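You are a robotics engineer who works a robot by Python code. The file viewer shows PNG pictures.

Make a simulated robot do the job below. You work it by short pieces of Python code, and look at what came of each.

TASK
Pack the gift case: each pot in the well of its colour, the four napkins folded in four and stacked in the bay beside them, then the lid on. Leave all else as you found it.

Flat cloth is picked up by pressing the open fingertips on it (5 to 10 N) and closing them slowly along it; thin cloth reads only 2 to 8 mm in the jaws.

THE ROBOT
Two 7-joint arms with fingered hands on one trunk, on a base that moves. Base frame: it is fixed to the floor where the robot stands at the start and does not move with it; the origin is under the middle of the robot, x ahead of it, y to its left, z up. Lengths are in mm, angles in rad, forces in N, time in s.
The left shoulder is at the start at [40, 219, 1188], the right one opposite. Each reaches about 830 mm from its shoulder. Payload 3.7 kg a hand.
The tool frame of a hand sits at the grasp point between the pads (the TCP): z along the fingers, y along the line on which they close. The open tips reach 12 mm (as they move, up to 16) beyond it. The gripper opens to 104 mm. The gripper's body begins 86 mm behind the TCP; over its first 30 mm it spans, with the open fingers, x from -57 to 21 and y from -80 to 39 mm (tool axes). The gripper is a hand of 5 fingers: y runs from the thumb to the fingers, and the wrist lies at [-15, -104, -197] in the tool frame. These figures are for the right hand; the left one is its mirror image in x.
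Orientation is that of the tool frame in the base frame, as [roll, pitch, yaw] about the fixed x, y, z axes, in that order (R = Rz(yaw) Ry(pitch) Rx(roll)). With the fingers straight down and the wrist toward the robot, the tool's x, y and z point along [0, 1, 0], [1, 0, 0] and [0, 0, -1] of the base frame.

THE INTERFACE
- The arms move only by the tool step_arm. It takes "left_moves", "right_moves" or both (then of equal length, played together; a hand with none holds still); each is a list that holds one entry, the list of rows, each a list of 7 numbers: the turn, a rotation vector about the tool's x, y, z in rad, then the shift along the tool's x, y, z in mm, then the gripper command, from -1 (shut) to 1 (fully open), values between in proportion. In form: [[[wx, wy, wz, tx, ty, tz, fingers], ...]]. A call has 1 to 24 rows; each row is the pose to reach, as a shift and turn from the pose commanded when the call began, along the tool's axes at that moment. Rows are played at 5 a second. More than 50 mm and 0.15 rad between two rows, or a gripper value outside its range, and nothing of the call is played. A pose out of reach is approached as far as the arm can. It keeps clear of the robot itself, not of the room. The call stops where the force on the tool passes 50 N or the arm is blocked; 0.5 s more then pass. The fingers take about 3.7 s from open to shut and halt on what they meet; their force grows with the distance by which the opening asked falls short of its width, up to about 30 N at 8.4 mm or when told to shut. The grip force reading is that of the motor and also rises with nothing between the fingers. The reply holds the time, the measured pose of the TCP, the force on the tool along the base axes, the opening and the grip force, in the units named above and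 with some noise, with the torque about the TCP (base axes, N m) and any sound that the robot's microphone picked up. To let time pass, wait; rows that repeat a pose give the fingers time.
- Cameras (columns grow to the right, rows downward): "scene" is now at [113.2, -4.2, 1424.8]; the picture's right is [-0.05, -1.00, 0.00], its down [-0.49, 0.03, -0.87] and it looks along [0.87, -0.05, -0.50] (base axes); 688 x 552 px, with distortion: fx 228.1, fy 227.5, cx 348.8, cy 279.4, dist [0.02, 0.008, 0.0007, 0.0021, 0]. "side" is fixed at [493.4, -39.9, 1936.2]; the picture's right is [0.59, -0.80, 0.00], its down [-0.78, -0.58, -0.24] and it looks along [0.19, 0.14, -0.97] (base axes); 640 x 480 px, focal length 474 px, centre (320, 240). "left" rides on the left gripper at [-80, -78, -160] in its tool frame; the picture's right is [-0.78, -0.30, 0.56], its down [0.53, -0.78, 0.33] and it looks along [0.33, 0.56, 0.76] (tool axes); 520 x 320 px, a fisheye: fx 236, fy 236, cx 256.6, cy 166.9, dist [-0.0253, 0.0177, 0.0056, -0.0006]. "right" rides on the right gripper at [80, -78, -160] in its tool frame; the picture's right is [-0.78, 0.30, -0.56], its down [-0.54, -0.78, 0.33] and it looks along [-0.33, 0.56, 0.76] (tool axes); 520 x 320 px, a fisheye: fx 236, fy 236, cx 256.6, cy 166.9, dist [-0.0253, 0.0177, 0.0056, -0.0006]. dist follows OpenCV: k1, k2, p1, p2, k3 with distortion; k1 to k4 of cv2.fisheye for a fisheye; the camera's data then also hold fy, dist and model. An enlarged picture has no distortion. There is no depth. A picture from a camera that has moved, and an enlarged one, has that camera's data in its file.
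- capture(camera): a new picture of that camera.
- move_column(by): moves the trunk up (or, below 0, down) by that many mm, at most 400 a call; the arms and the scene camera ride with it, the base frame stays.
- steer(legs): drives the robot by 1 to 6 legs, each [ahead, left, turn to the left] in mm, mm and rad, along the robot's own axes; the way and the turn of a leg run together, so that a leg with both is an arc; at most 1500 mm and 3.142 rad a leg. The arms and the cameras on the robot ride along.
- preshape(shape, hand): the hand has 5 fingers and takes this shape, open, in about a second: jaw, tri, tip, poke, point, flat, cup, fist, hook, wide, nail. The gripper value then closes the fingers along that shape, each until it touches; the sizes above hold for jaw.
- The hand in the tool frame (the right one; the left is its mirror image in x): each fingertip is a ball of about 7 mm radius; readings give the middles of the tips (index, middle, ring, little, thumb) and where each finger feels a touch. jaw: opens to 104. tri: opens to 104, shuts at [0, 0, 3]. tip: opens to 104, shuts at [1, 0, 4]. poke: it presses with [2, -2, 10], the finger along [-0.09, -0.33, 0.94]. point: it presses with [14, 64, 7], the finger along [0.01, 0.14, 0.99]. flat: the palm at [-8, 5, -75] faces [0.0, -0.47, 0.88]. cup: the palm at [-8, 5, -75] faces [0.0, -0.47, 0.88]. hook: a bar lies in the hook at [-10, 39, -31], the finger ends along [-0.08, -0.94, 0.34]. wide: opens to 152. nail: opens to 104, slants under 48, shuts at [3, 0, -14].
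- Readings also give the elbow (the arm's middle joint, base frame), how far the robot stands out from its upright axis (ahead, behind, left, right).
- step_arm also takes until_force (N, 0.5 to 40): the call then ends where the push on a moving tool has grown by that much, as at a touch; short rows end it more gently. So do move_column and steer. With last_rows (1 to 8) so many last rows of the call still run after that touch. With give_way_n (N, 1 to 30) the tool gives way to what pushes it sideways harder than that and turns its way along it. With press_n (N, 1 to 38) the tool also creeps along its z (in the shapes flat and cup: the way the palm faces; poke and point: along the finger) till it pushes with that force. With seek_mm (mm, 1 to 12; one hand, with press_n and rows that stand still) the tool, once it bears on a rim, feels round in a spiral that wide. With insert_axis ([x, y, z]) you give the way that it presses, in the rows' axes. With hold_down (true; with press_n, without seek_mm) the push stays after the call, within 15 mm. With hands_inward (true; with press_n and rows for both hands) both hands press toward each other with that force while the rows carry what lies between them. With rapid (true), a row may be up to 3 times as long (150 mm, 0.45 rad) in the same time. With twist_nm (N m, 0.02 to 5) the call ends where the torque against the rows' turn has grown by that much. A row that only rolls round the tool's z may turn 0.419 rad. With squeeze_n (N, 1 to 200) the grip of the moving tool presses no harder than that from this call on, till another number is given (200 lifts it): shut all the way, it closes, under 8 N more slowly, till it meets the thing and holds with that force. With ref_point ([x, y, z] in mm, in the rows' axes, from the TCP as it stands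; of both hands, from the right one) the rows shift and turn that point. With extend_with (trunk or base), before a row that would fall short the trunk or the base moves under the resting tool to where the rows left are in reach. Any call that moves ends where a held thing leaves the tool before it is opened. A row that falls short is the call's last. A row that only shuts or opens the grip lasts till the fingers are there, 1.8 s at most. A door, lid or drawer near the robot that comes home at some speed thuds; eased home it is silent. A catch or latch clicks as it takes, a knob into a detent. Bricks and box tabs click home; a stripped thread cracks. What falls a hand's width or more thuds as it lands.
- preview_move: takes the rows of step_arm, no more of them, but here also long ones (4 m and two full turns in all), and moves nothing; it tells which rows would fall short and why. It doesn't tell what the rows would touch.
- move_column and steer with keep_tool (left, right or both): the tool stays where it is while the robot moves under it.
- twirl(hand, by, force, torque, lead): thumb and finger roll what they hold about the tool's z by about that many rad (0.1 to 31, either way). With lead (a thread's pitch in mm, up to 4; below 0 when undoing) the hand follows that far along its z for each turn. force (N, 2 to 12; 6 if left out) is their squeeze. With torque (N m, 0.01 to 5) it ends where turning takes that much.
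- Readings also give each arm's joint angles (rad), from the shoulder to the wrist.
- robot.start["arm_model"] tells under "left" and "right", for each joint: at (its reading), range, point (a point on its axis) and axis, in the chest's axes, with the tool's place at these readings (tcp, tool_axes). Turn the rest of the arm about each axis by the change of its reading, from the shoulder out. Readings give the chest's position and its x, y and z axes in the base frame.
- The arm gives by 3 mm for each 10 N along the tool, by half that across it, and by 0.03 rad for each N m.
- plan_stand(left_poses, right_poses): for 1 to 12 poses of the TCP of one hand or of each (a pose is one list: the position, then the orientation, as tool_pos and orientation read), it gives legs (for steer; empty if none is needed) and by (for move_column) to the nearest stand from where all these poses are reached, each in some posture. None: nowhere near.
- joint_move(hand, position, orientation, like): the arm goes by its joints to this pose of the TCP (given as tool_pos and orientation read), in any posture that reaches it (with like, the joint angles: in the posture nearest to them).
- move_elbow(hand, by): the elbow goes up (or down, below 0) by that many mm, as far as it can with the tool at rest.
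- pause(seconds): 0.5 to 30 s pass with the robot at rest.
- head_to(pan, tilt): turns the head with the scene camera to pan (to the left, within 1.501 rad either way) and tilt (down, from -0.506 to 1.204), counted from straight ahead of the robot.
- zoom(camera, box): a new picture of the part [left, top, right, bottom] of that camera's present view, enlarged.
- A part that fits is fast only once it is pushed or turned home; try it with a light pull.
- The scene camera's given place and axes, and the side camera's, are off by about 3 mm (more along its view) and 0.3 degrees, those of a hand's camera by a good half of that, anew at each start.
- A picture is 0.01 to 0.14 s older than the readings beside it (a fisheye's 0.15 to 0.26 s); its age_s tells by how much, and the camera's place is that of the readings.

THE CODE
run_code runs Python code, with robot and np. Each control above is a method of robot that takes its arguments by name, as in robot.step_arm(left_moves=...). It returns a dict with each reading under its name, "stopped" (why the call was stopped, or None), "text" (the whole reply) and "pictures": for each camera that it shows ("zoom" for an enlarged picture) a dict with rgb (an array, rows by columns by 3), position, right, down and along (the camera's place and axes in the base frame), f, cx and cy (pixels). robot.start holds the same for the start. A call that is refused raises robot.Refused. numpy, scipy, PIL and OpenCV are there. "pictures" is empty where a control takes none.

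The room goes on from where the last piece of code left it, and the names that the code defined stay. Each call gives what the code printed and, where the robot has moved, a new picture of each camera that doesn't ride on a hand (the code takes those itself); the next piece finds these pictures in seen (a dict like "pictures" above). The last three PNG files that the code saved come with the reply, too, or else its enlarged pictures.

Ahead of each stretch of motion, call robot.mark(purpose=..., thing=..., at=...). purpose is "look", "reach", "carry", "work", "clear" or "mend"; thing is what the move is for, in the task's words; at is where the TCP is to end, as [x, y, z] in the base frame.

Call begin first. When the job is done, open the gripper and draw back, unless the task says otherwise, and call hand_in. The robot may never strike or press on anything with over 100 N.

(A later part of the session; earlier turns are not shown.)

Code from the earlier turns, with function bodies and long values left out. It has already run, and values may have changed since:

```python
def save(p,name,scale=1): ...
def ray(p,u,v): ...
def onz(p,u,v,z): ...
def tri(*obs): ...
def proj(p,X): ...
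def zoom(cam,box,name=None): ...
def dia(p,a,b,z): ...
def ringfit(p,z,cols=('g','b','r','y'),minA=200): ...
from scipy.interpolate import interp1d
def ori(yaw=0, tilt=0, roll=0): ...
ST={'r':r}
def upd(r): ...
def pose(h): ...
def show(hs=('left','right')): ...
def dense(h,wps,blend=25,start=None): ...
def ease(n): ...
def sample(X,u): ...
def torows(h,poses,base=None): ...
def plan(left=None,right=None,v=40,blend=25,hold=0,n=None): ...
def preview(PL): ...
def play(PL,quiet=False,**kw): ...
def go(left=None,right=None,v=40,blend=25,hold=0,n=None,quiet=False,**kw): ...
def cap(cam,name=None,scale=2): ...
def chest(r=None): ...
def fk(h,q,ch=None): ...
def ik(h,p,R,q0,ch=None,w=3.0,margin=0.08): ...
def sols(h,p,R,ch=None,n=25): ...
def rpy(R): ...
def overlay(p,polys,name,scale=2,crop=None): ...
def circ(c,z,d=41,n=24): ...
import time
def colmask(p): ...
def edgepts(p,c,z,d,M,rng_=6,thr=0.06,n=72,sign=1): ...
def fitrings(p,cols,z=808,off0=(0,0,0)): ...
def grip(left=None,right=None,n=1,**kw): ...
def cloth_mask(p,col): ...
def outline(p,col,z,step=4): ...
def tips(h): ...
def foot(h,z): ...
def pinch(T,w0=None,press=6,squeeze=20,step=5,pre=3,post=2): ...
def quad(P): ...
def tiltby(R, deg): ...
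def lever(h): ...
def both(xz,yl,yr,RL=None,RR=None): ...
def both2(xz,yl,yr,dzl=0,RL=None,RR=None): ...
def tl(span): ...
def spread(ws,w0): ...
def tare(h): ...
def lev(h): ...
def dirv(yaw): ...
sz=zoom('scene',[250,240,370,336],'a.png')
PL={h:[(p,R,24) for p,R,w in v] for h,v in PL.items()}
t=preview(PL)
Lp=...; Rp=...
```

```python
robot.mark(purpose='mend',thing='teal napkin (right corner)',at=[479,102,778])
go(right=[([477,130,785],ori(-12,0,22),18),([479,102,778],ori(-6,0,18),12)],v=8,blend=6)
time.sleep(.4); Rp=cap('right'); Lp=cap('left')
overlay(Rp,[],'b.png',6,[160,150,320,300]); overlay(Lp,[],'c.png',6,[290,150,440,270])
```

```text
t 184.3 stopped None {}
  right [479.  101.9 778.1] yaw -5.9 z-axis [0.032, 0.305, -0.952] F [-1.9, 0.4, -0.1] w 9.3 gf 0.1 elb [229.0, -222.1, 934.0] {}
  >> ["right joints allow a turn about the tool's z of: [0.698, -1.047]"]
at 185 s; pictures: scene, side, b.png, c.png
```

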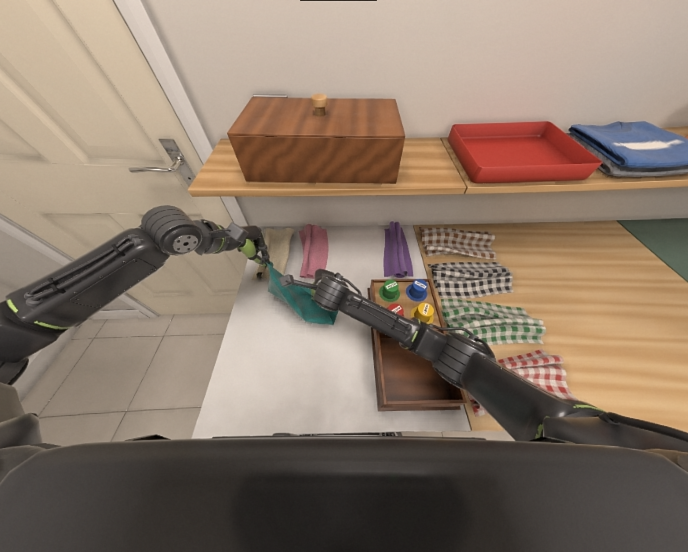

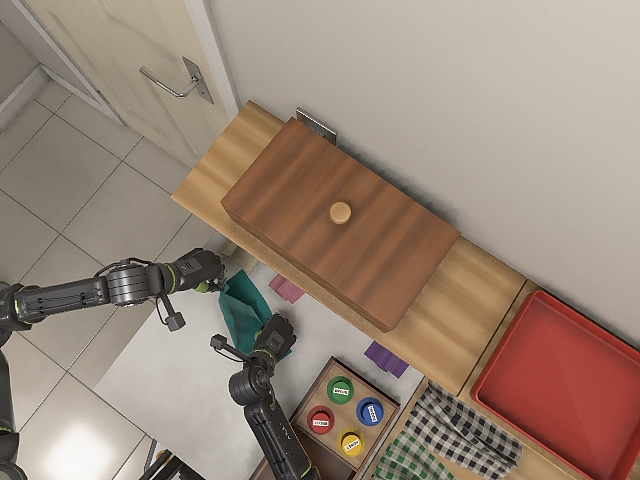

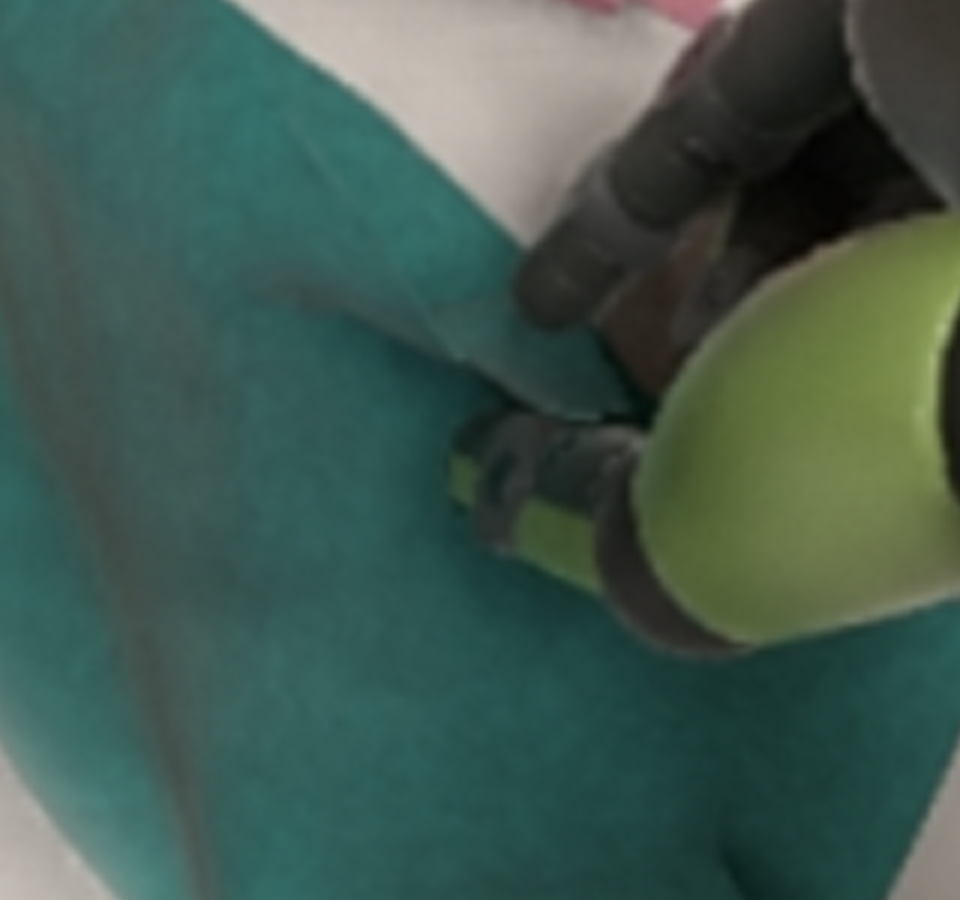

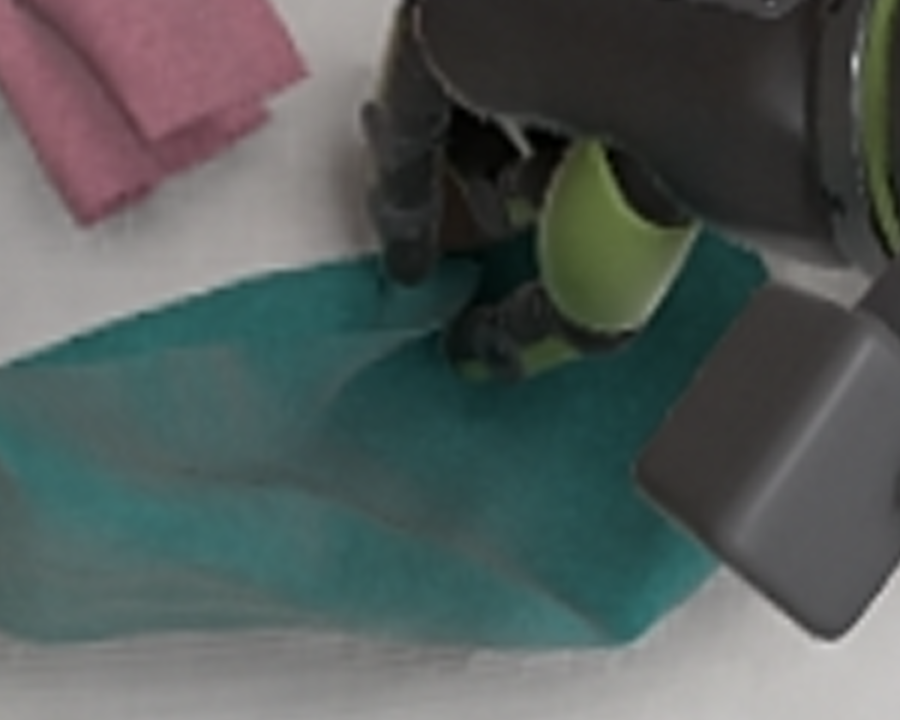

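```python
robot.mark(purpose='mend',thing='teal napkin (hang it open)',at=[470,25,1010])
grip(right=0,n=2); show(('right',))
PL=plan(left=[([480,226,955],ori(-5,0,-14)),([470,228,1012],ori(-2,0,-14))],right=[([478,80,830],ori(-3,0,16)),([473,40,930],ori(2,0,14)),([470,22,1012],ori(2,0,14))],v=26,blend=30)
print([round(float(np.linalg.norm(a[0]-b[0]-[0,6,0]))) for a,b in zip(PL['left'],PL['right'])])
t=preview(PL); print(t)
if 'every row' in t:
    play(PL); time.sleep(.6)
    sz=zoom('scene',[220,200,400,344],'a.png'); Lp=cap('left','b.png'); Rp=cap('right','c.png')
```

```text
t 185.7 stopped None {}
  right [479.1 102.2 778.3] yaw -6.0 z-axis [0.033, 0.305, -0.952] F [-1.8, -0.8, 0.1] w 0.0 gf 30.1 elb [229.0, -222.1, 934.0] {}
[188, 185, 182, 181, 181, 183, 186, 189, 191, 195, 198, 200]
every row is in reach
left fingertips at the last pose, as now bent (base frame): [[469.0, 224.0, 1010.0], [468.0, 250.0, 1067.0], [466.0, 268.0, 1069.0], [466.0, 281.0, 1071.0], [463.0, 231.0, 1008.0]]
right fingertips at the last pose, as now bent (base frame): [[454.0, 25.0, 1017.0], [470.0, -1.0, 1062.0], [464.0, -19.0, 1068.0], [465.0, -32.0, 1070.0], [479.0, 13.0, 1012.0]]
t 189.5 stopped None {}
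  left [ 470.3  227.9 1011.9] yaw -2.0 z-axis [-0.007, -0.245, -0.969] F [0.4, 0.2, -0.2] w 0.0 gf 29.9 elb [174.9, 493.9, 1103.8] {}
  right [ 470.5   21.1 1011.6] yaw 2.2 z-axis [-0.006, 0.245, -0.969] F [-1.4, 0.6, -0.1] w 0.0 gf 30.0 elb [307.9, -278.9, 1029.0] {}
  >> ["left joints allow a turn about the tool's z of: [3.491, -2.269]", "right joints allow a turn about the tool's z of: [1.92, -3.84]"]
at 191 s; pictures: scene, side, a.png, b.png, c.png
```

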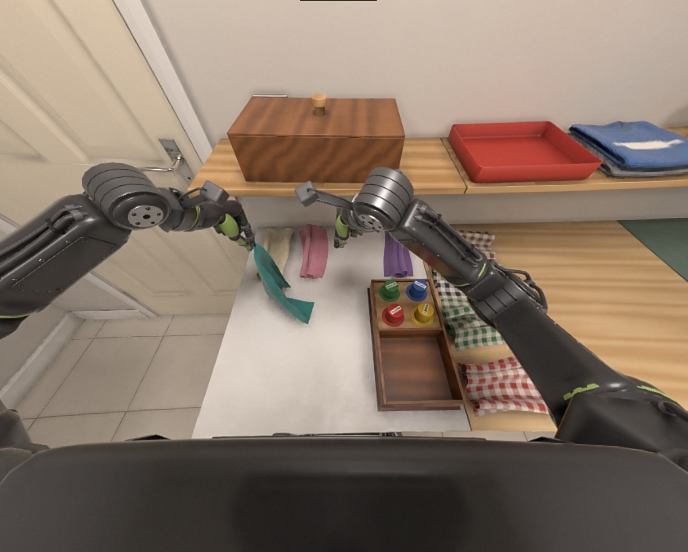

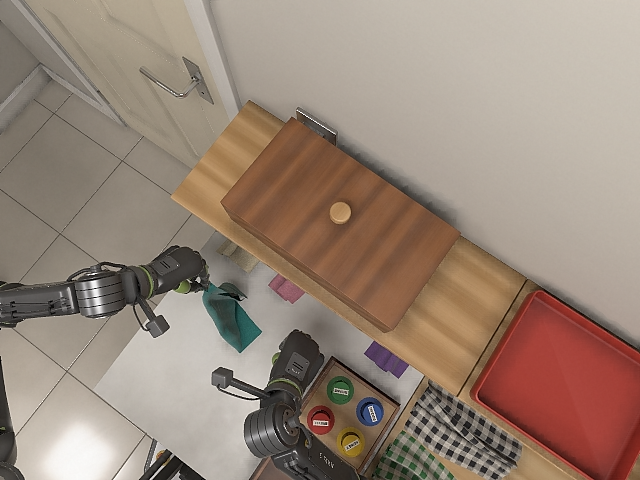

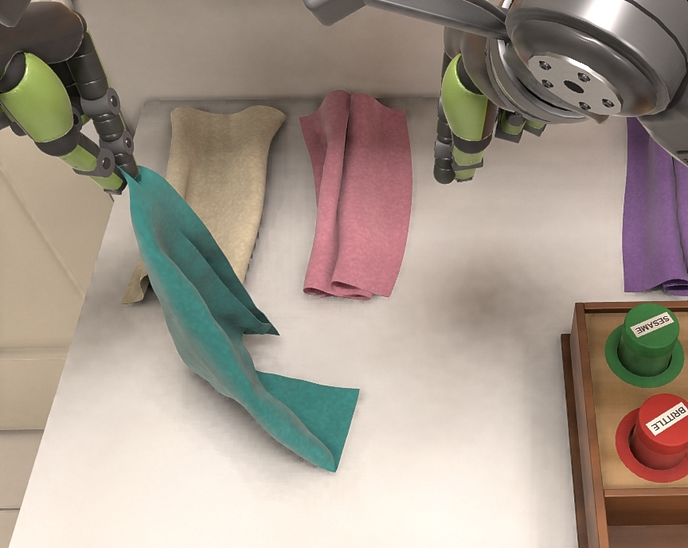

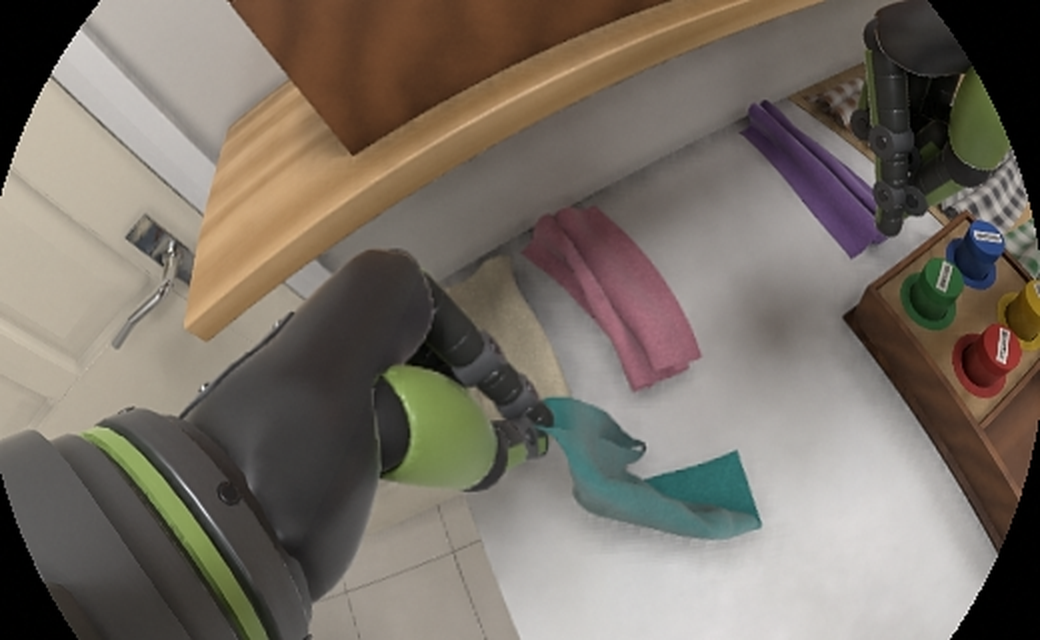

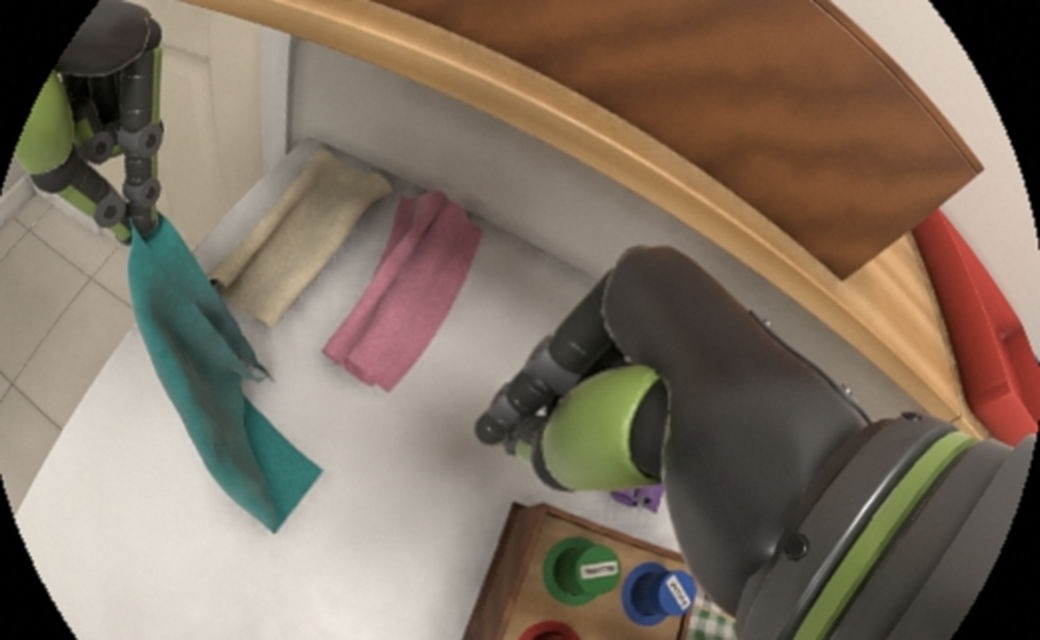

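```python
print(ST['r']['left_fingertips'],ST['r']['right_fingertips'])
print('corner',tri((sz,280,334),(Rp,136.5,190)))
s1=zoom('scene',[268,262,318,302],'a.png'); sd1=zoom('side',[195,270,285,338],'b.png'); overlay(Rp,[],'c.png',10,[85,140,165,220])
```

```text
[[-3.1, -0.9, 2.9], [8.4, -1.8, -59.3], [25.2, -5.0, -64.8], [37.4, -5.6, -69.8], [3.5, -6.5, 3.1]] [[3.4, -5.0, 1.8], [-9.6, -3.5, -47.2], [-24.9, -6.8, -55.0], [-37.6, -7.3, -61.9], [-7.8, 0.8, 0.3]]
corner (array([506.12, 184.01, 767.43]), array([1.11, 1.11]))
at 193 s; pictures: a.png, b.png, c.png
```

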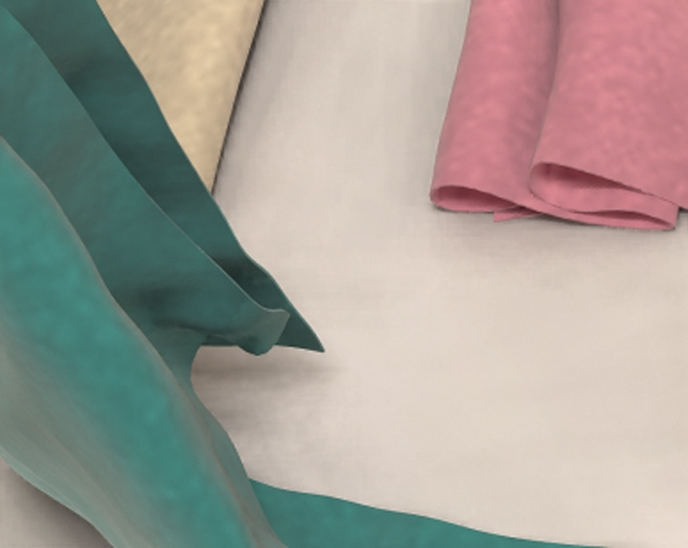

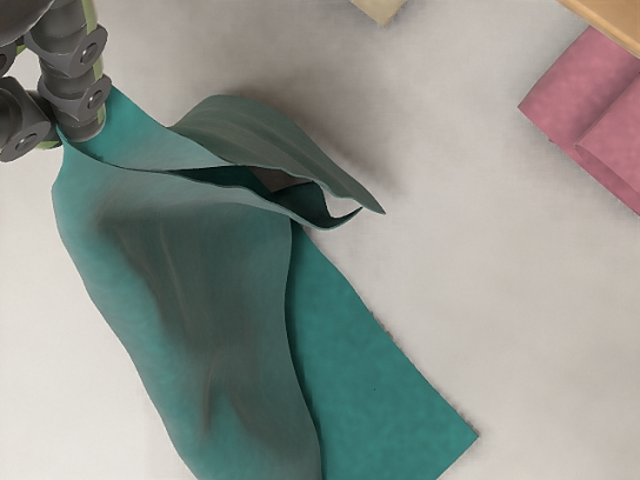

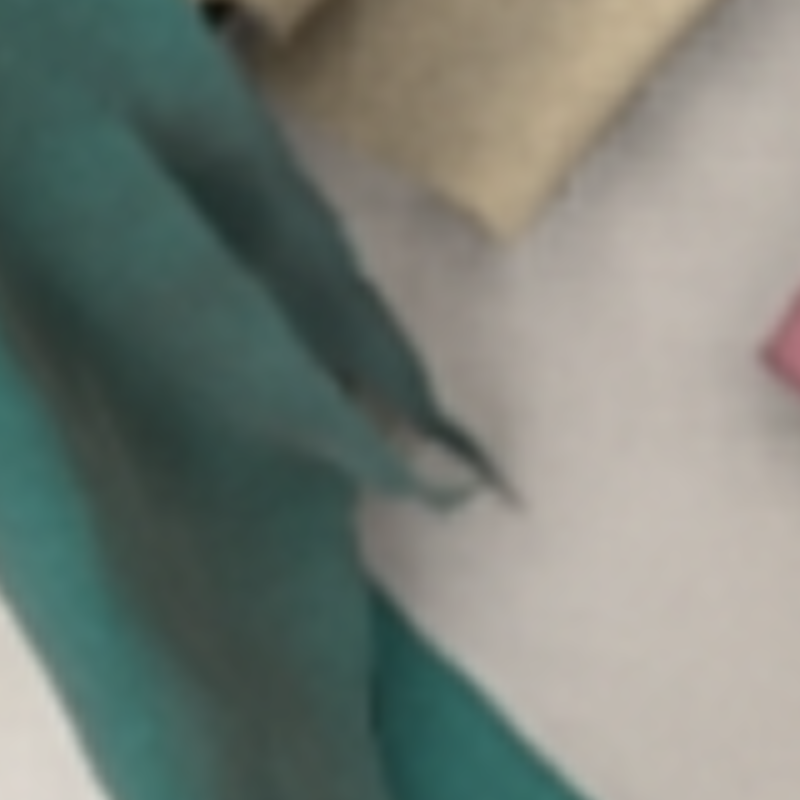

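```python
print('B tip',tri((s1,290,316),(sd1,362,208),(Rp,132.8,189)))
print('A tip',tri((s1,323,351),(sd1,385,213),(Rp,137.3,191.3)))
def curve3d(p1,c1,p2,c2):
    # match two image polylines by ray distance
    def dn(c): 
        c=np.array(c,float); s=np.r_[0,np.cumsum(np.linalg.norm(np.diff(c,axis=0),axis=1))]; return interp1d(s,c,axis=0)(np.linspace(0,s[-1],150))
    C2=dn(c2); out=[]
    for u,v in c1:
        res=[tri((p1,u,v),(p2,a,b)) for a,b in C2]; i=int(np.argmin([x[1][0] for x in res])); out.append(np.r_[res[i][0],res[i][1][0]])
    return np.array(out)
print(curve3d(s1,[(60,70),(110,145),(170,220),(230,282),(255,305),(275,309)],sd1,[(70,145),(120,168),(170,172),(250,192),(290,212),(330,230),(362,208)]))
print(curve3d(s1,[(130,60),(180,145),(215,200),(245,255),(285,290),(305,325)],sd1,[(110,88),(170,130),(230,165),(300,175),(340,195),(385,213)]))
```

```text
B tip (array([494.36, 183.57, 800.55]), array([4.26, 2.4 , 2.03]))
A tip (array([498.61, 180.18, 781.15]), array([4.78, 2.88, 3.15]))
[[471.27 203.91 918.85   0.14]
 [474.25 201.96 891.04   0.1 ]
 [477.46 197.85 860.92   0.14]
 [479.39 191.2  835.4    0.07]
 [480.38 188.35 825.14   0.06]
 [481.28 184.75 822.26   0.08]]
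[[483.52 195.54 906.73   0.03]
 [487.9  194.5  873.12   0.  ]
 [490.83 193.02 849.78   0.08]
 [491.89 191.62 827.82   0.12]
 [493.49 186.55 811.92   0.01]
 [494.6  185.55 796.17   0.05]]
at 193 s; pictures: none, as the robot has not moved
```

```python
robot.mark(purpose='mend',thing='teal napkin (right corner)',at=[477,168,832])
R1=cap('right')
PL=plan(right=[([474,100,900],ori(0,0,26),18),([477,166,832],ori(0,0,32),18)],v=30,blend=30)
PL={h:[(p,R,18) for p,R,w in v] for h,v in PL.items()}
t=preview(PL); print(t)
if 'every row' in t:
    play(PL); time.sleep(.4); Rp=cap('right'); print(ST['r']['right_fingertips'])
    overlay(Rp,[],'b.png',7,[170,150,310,290]); s1=zoom('scene',[268,262,318,302],'a.png'); sd1=zoom('side',[195,270,285,338],'c.png')
```

```text
every row is in reach
right fingertips at the last pose, as now bent (base frame): [[471.0, 169.0, 833.0], [472.0, 134.0, 867.0], [469.0, 116.0, 866.0], [468.0, 102.0, 865.0], [477.0, 159.0, 828.0]]
t 196.1 stopped None {}
  right [475.3 166.9 831.7] yaw -0.3 z-axis [-0.004, 0.53, -0.848] F [-1.9, 0.7, 0.3] w 15.7 gf 0.0 elb [237.0, -208.0, 940.0] {}
  >> ["right joints allow a turn about the tool's z of: [0.698, -2.269]"]
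[[0.3, 14.5, 3.7], [-9.6, -3.5, -47.2], [-24.9, -6.8, -55.0], [-37.6, -7.3, -61.9], [-0.5, -17.2, 3.0]]
at 196 s; pictures: scene, side, b.png, a.png, c.png
```

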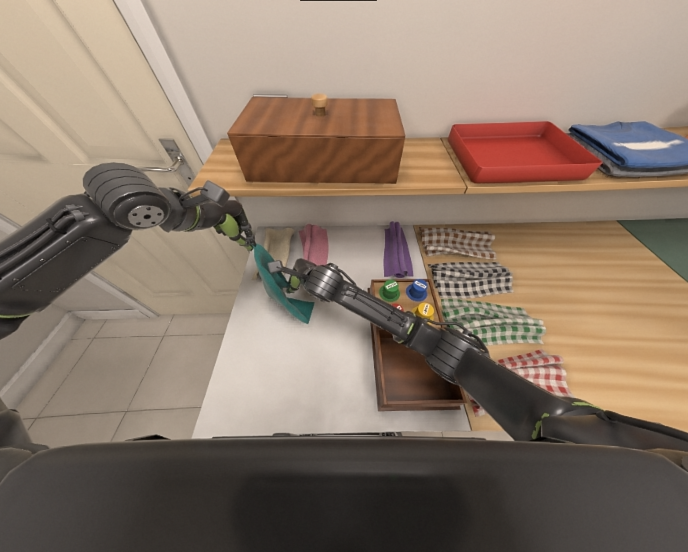

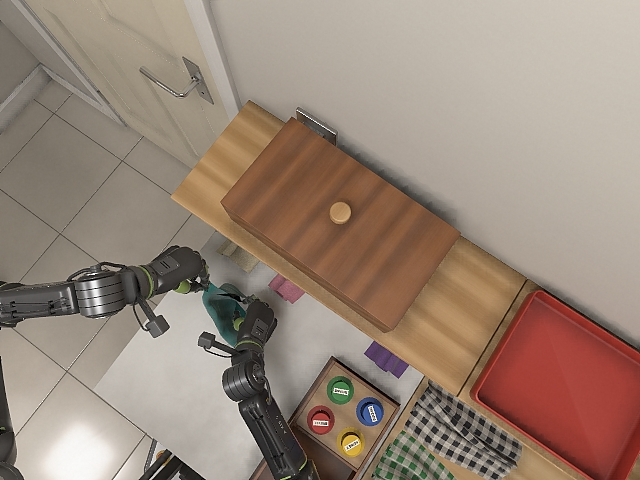

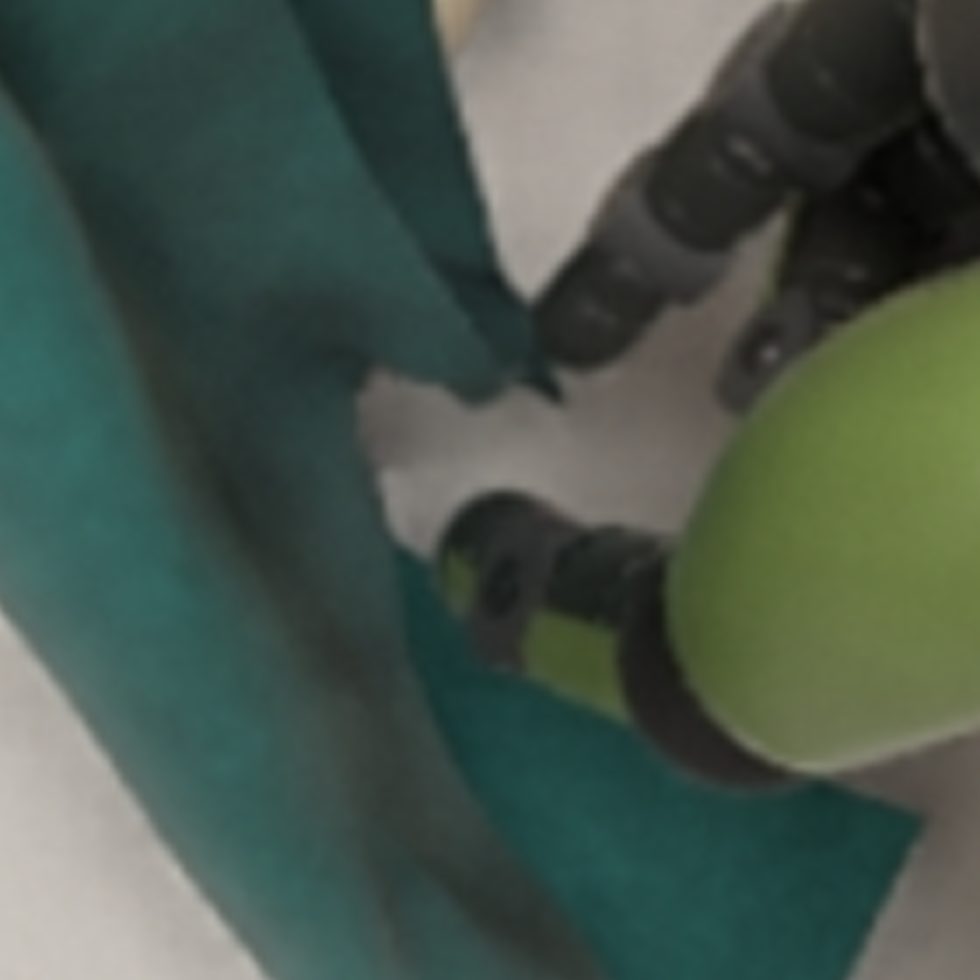

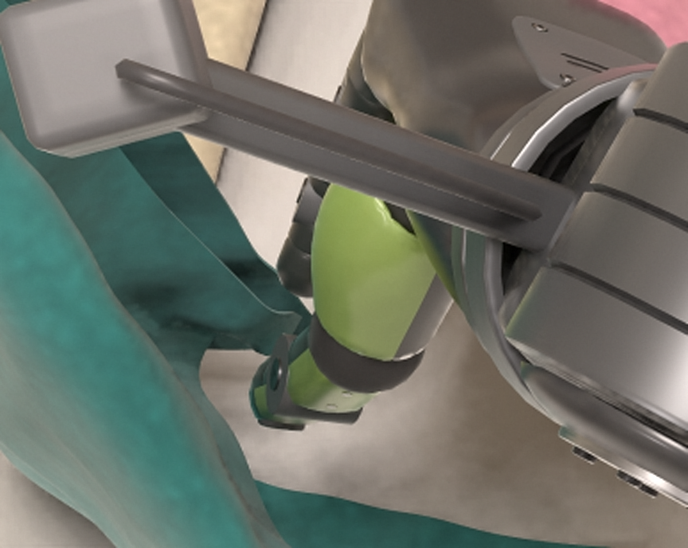

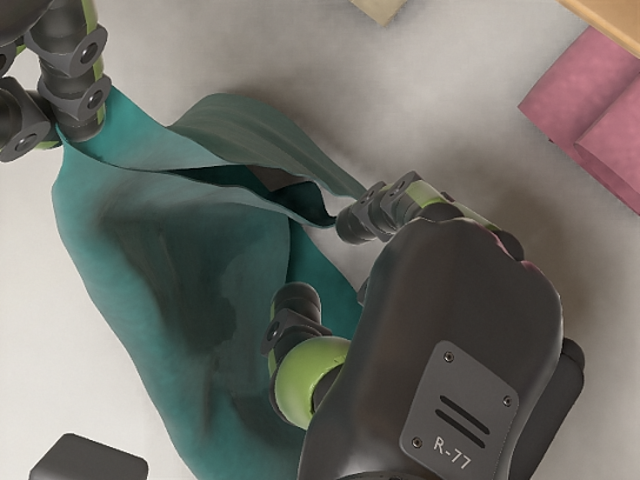

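```python
print('A tip',tri((R1,137.3-.45,191.3-.45),(Rp,170+563/7-.43,150+403/7-.43)))
print('B low',tri((R1,85+440/10-.45,140+512/10-.45),(Rp,170+480/7-.43,150+404/7-.43)))
print('B tip',tri((R1,132.8-.45,189-.45),(Rp,170+522/7-.43,150+362/7-.43)))
ti=tips('right'); print(ti[[0,4]])
off=ti[0]-onz(sd1,353,224,ti[0][2]-5); off2=ti[4]-onz(sd1,297,303,ti[4][2]-5); print(off,off2)
for z in (790,810): print(z,'gap',onz(sd1,316,204,z)+off,'B apex',onz(sd1,328,229,z)+off,'B mid',onz(sd1,295,216,z)+off,'A',onz(sd1,322,182,z)+off,'Btip',onz(sd1,362,208,z)+off)
```

```text
A tip (array([496.37, 174.25, 793.54]), array([2.09, 2.09]))
B low (array([485.47, 182.79, 808.37]), array([1.38, 1.38]))
B tip (array([492.21, 178.98, 809.88]), array([0.98, 0.98]))
[[489.79 169.03 828.6 ]
 [458.08 168.16 829.03]]
[ 1.54 -6.71  5.  ] [ 1.16 -6.12  5.  ]
790 gap [487.45 190.01 795.  ] B apex [483.22 181.36 795.  ] B mid [479.98 193.22 795.  ] A [494.56 193.08 795.  ] Btip [495.74 176.48 795.  ]
810 gap [487.58 185.88 815.  ] B apex [483.42 177.38 815.  ] B mid [480.24 189.04 815.  ] A [494.56 188.9  815.  ] Btip [495.72 172.59 815.  ]
at 196 s; pictures: none, as the robot has not moved
```

```python
go(right=[([473.8,178,842],ori(0,0,32),18),([473.8,187,820],)],v=8,blend=5)
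time.sleep(.4); Rp=cap('right')
overlay(Rp,[],'b.png',7,[170,150,310,290]); s1=zoom('scene',[268,262,318,302],'a.png'); sd1=zoom('side',[195,270,285,338],'c.png')
```

```text
t 198.0 stopped None {}
  right [474.4 186.1 820. ] yaw 0.2 z-axis [-0.001, 0.529, -0.849] F [-1.7, 0.8, 0.4] w 15.7 gf 0.1 elb [247.0, -198.0, 949.0] {}
  >> ["right joints allow a turn about the tool's z of: [0.524, -2.094]"]
at 198 s; pictures: scene, side, b.png, a.png, c.png
```

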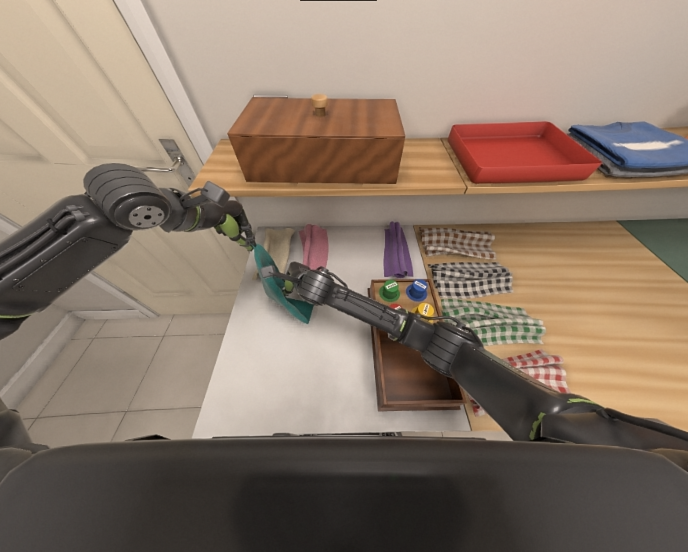

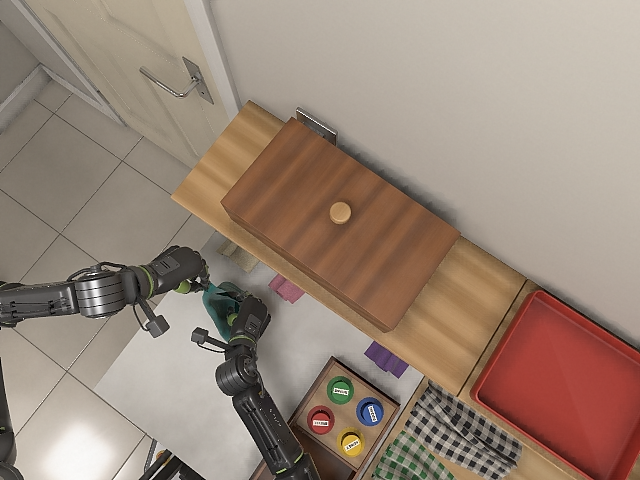

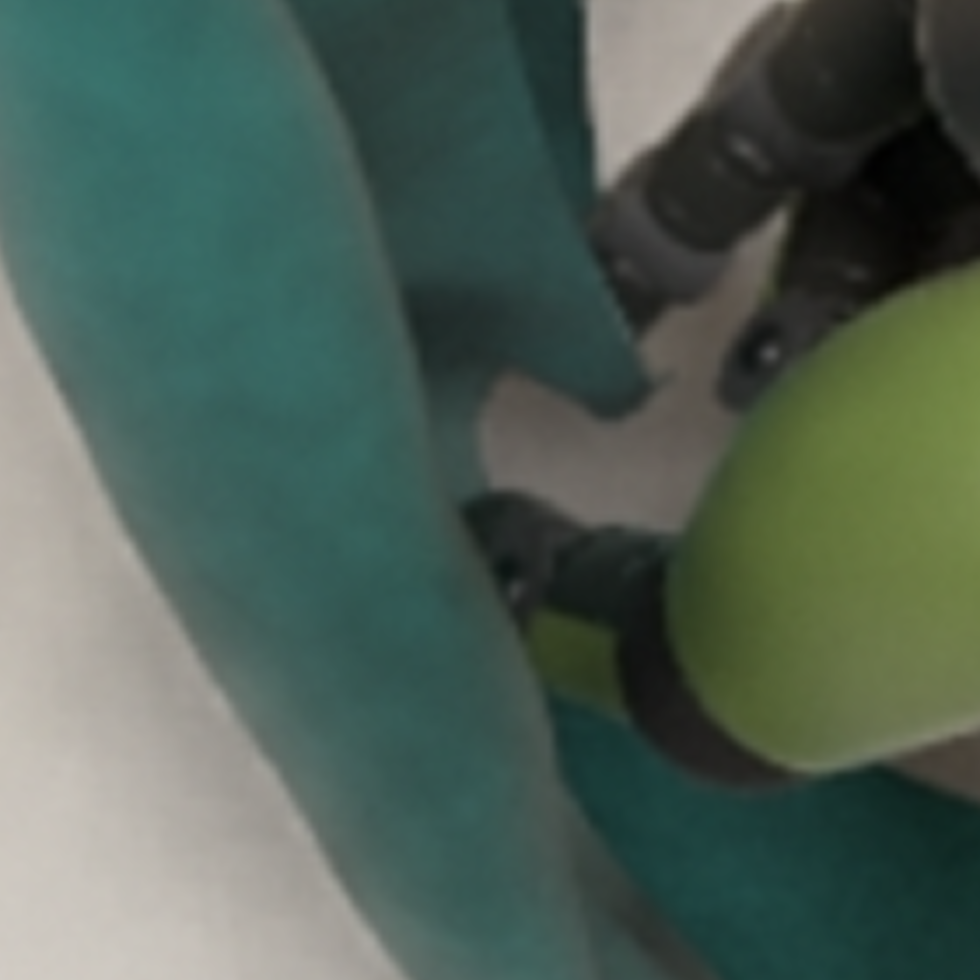

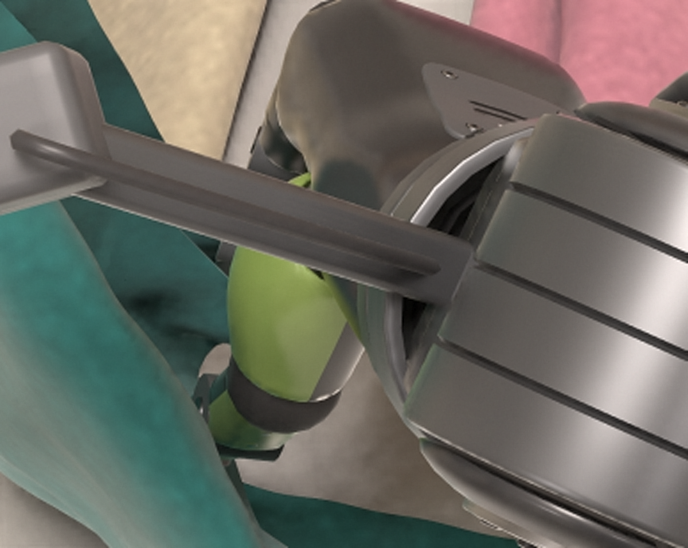

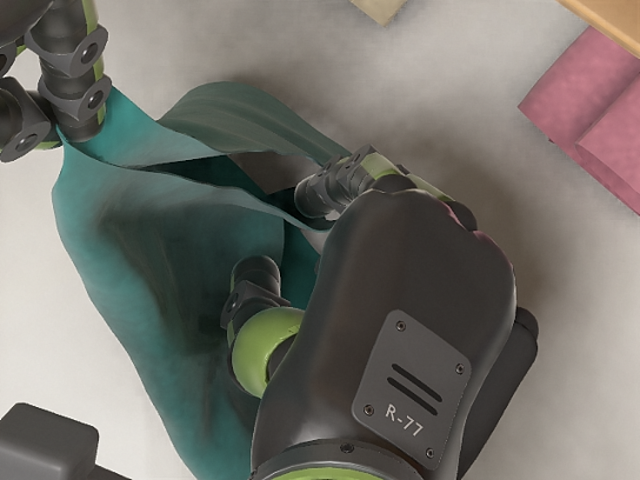

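```python
p,R=pose('right')
r=play({'right':[(p+np.array([5.5,2.5,2])*min(i+1,3)/3,R,0) for i in range(6)]},squeeze_n=8)
print(r['right_fingertips'])
time.sleep(.3); Rp=cap('right'); overlay(Rp,[],'b.png',7,[170,150,310,290])
```

```text
t 199.7 stopped None {}
  right [479.7 189.3 822.3] yaw 0.2 z-axis [-0.001, 0.529, -0.849] F [-1.9, 0.5, 0.2] w 0.0 gf 8.1 elb [249.9, -194.2, 952.1] {}
  >> ["right joints allow a turn about the tool's z of: [0.524, -2.094]"]
[[1.9, 5.3, 4.4], [-9.5, -3.6, -52.5], [-25.2, -6.9, -59.9], [-36.1, -7.3, -65.7], [-0.8, -6.6, 4.1]]
at 200 s; pictures: scene, side, b.png
```

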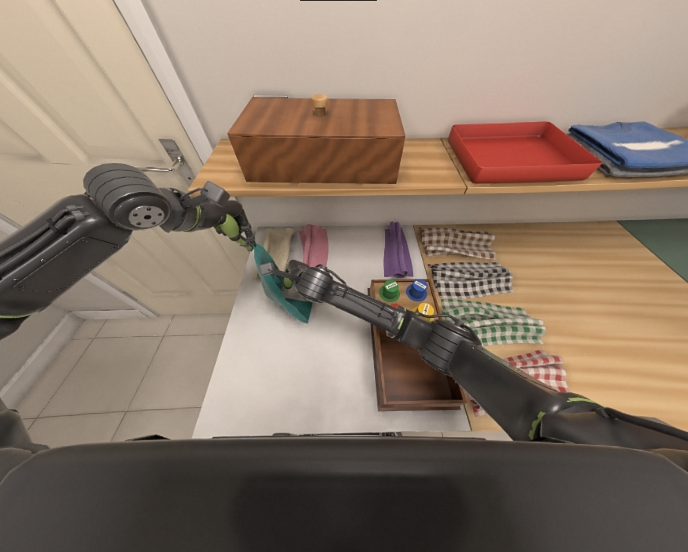

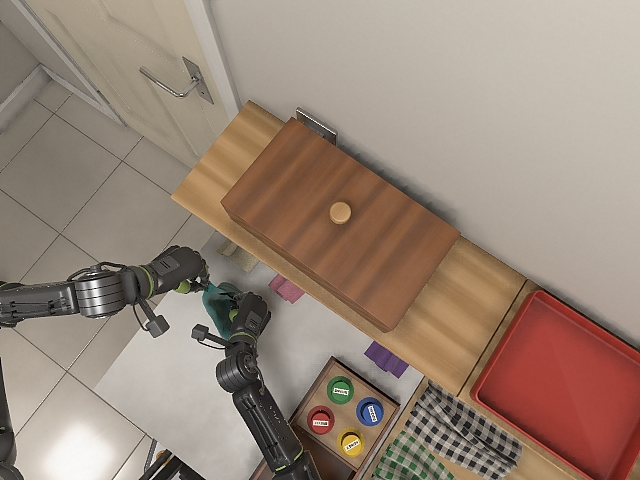

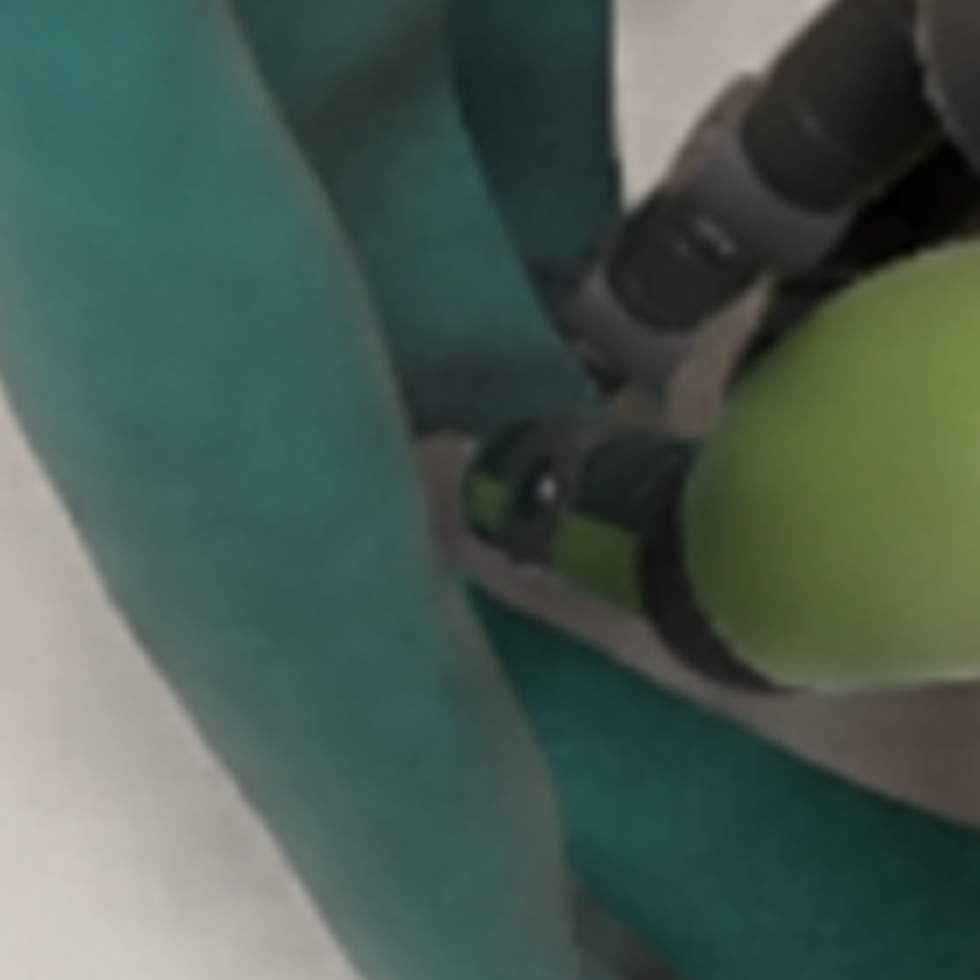

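```python
robot.mark(purpose='mend',thing='teal napkin (hang it open)',at=[470,26,1012])
pl=pose('left')[0]
wp=[([478-8*k/4,pl[1]-6.5-192*np.sin(a),pl[2]-192*np.cos(a)],ori(1,0,32-18*k/4)) for k,a in enumerate(np.radians([22,39,56,73,90]))]
PL=plan(right=wp,v=28,blend=20)
t=preview(PL); print(t)
if 'every row' in t:
    play(PL); time.sleep(.8)
    sz=zoom('scene',[220,200,400,344],'a.png'); Lp=cap('left','b.png'); Rp=cap('right','c.png'); print(ST['r']['left_fingertips'],ST['r']['right_fingertips'])
```

```text
every row is in reach
right fingertips at the last pose, as now bent (base frame): [[474.0, 31.0, 1008.0], [465.0, 7.0, 1060.0], [463.0, -10.0, 1064.0], [463.0, -23.0, 1067.0], [463.0, 28.0, 1009.0]]
t 202.5 stopped None {}
  right [ 469.9   28.8 1011.4] yaw 0.9 z-axis [-0.0, 0.245, -0.969] F [-1.8, 0.5, -0.5] w 0.0 gf 8.4 elb [316.1, -283.0, 1046.0] {}
  >> ["right joints allow a turn about the tool's z of: [1.745, -4.014]"]
[[-3.1, -0.9, 2.9], [8.4, -1.8, -59.3], [25.2, -5.0, -64.8], [37.4, -5.6, -69.8], [3.5, -6.5, 3.1]] [[2.3, 5.4, 5.0], [-8.5, -2.5, -59.6], [-25.1, -3.8, -64.5], [-37.5, -5.0, -71.4], [-2.4, -5.7, 3.5]]
at 204 s; pictures: scene, side, a.png, b.png, c.png
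```

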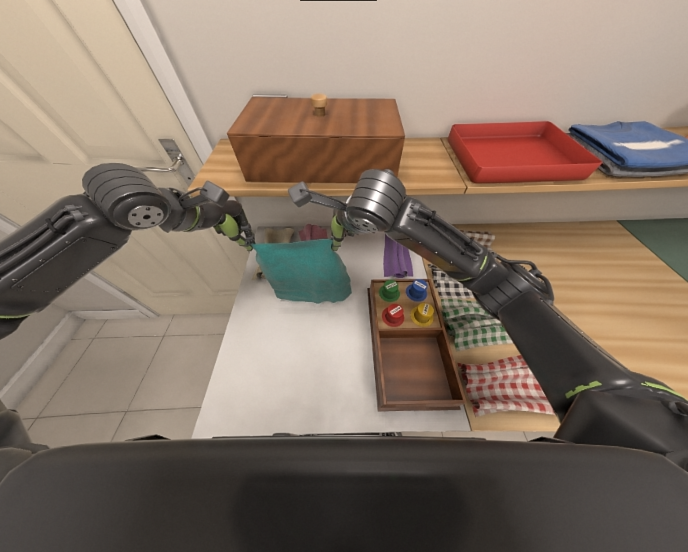

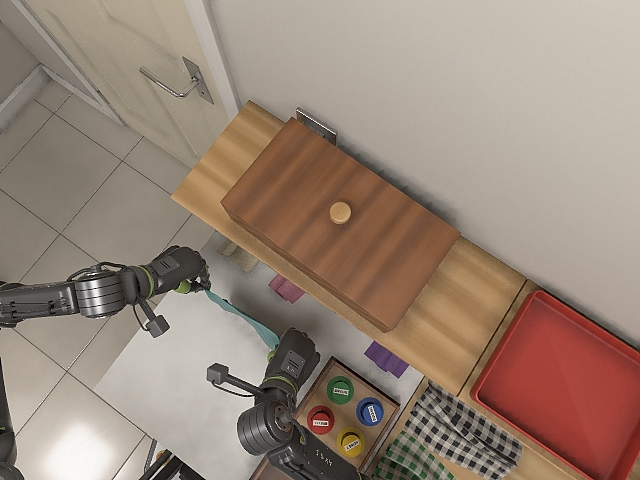

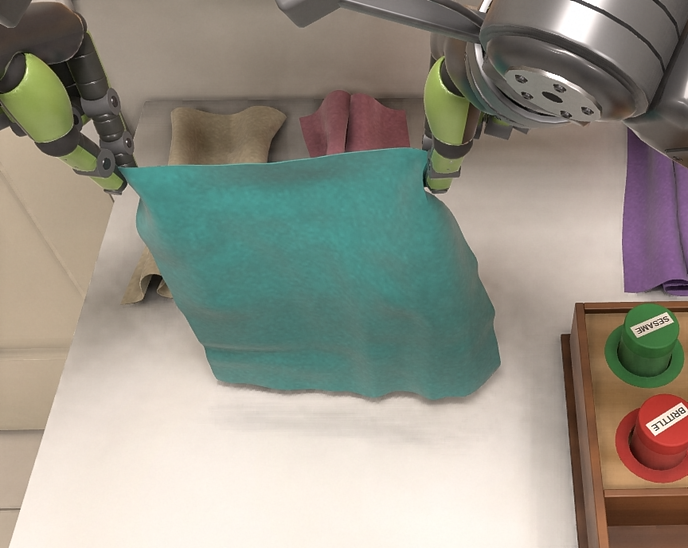

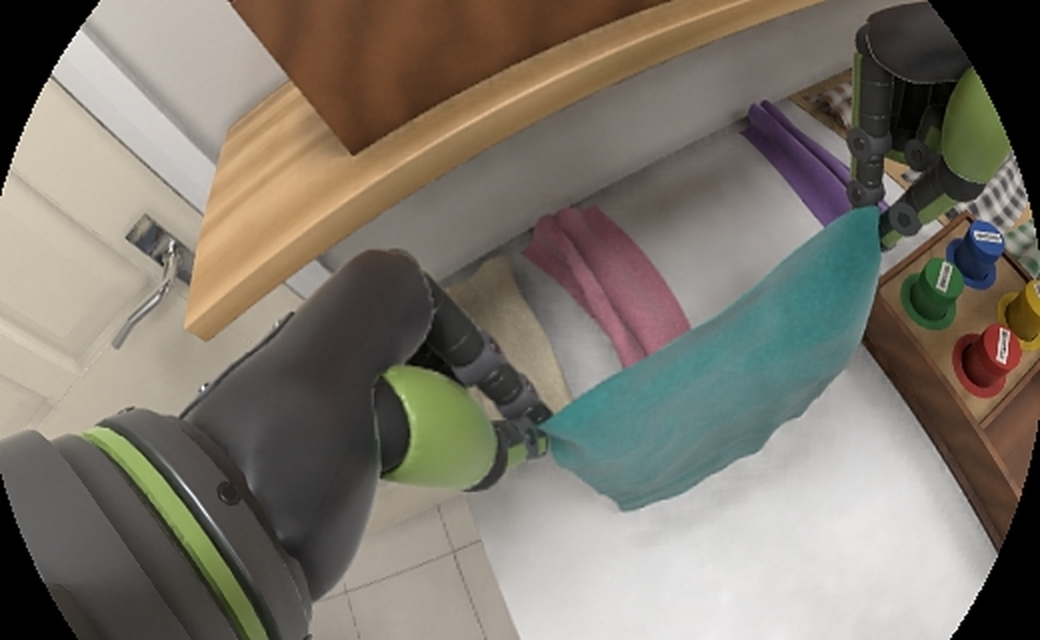

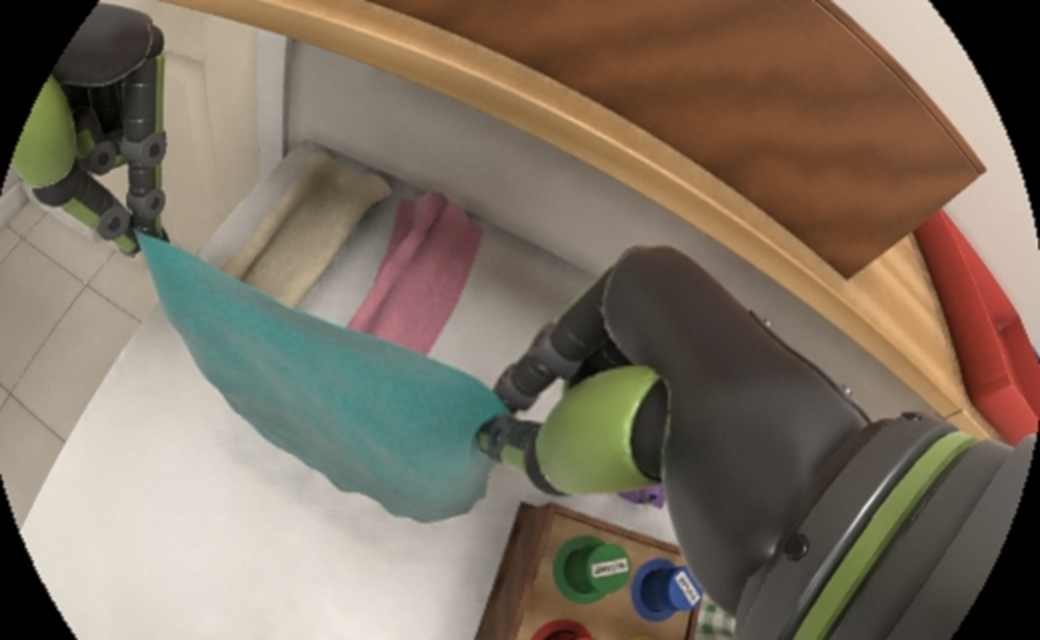

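```python
s1=zoom('scene',[315,222,365,262],'a.png'); s2=zoom('scene',[232,225,282,265],'b.png'); sd1=zoom('side',[190,265,310,355],'c.png')
print('bl',tri((sz,217,381),(Lp,311,255.5)),'br',tri((sz,500,363),(Rp,242,245)))
```

```text
bl (array([456.12, 225.74, 773.65]), array([0.53, 0.53])) br (array([502.77, -19.37, 744.75]), array([16.25, 16.25]))
at 204 s; pictures: a.png, b.png, c.png
```

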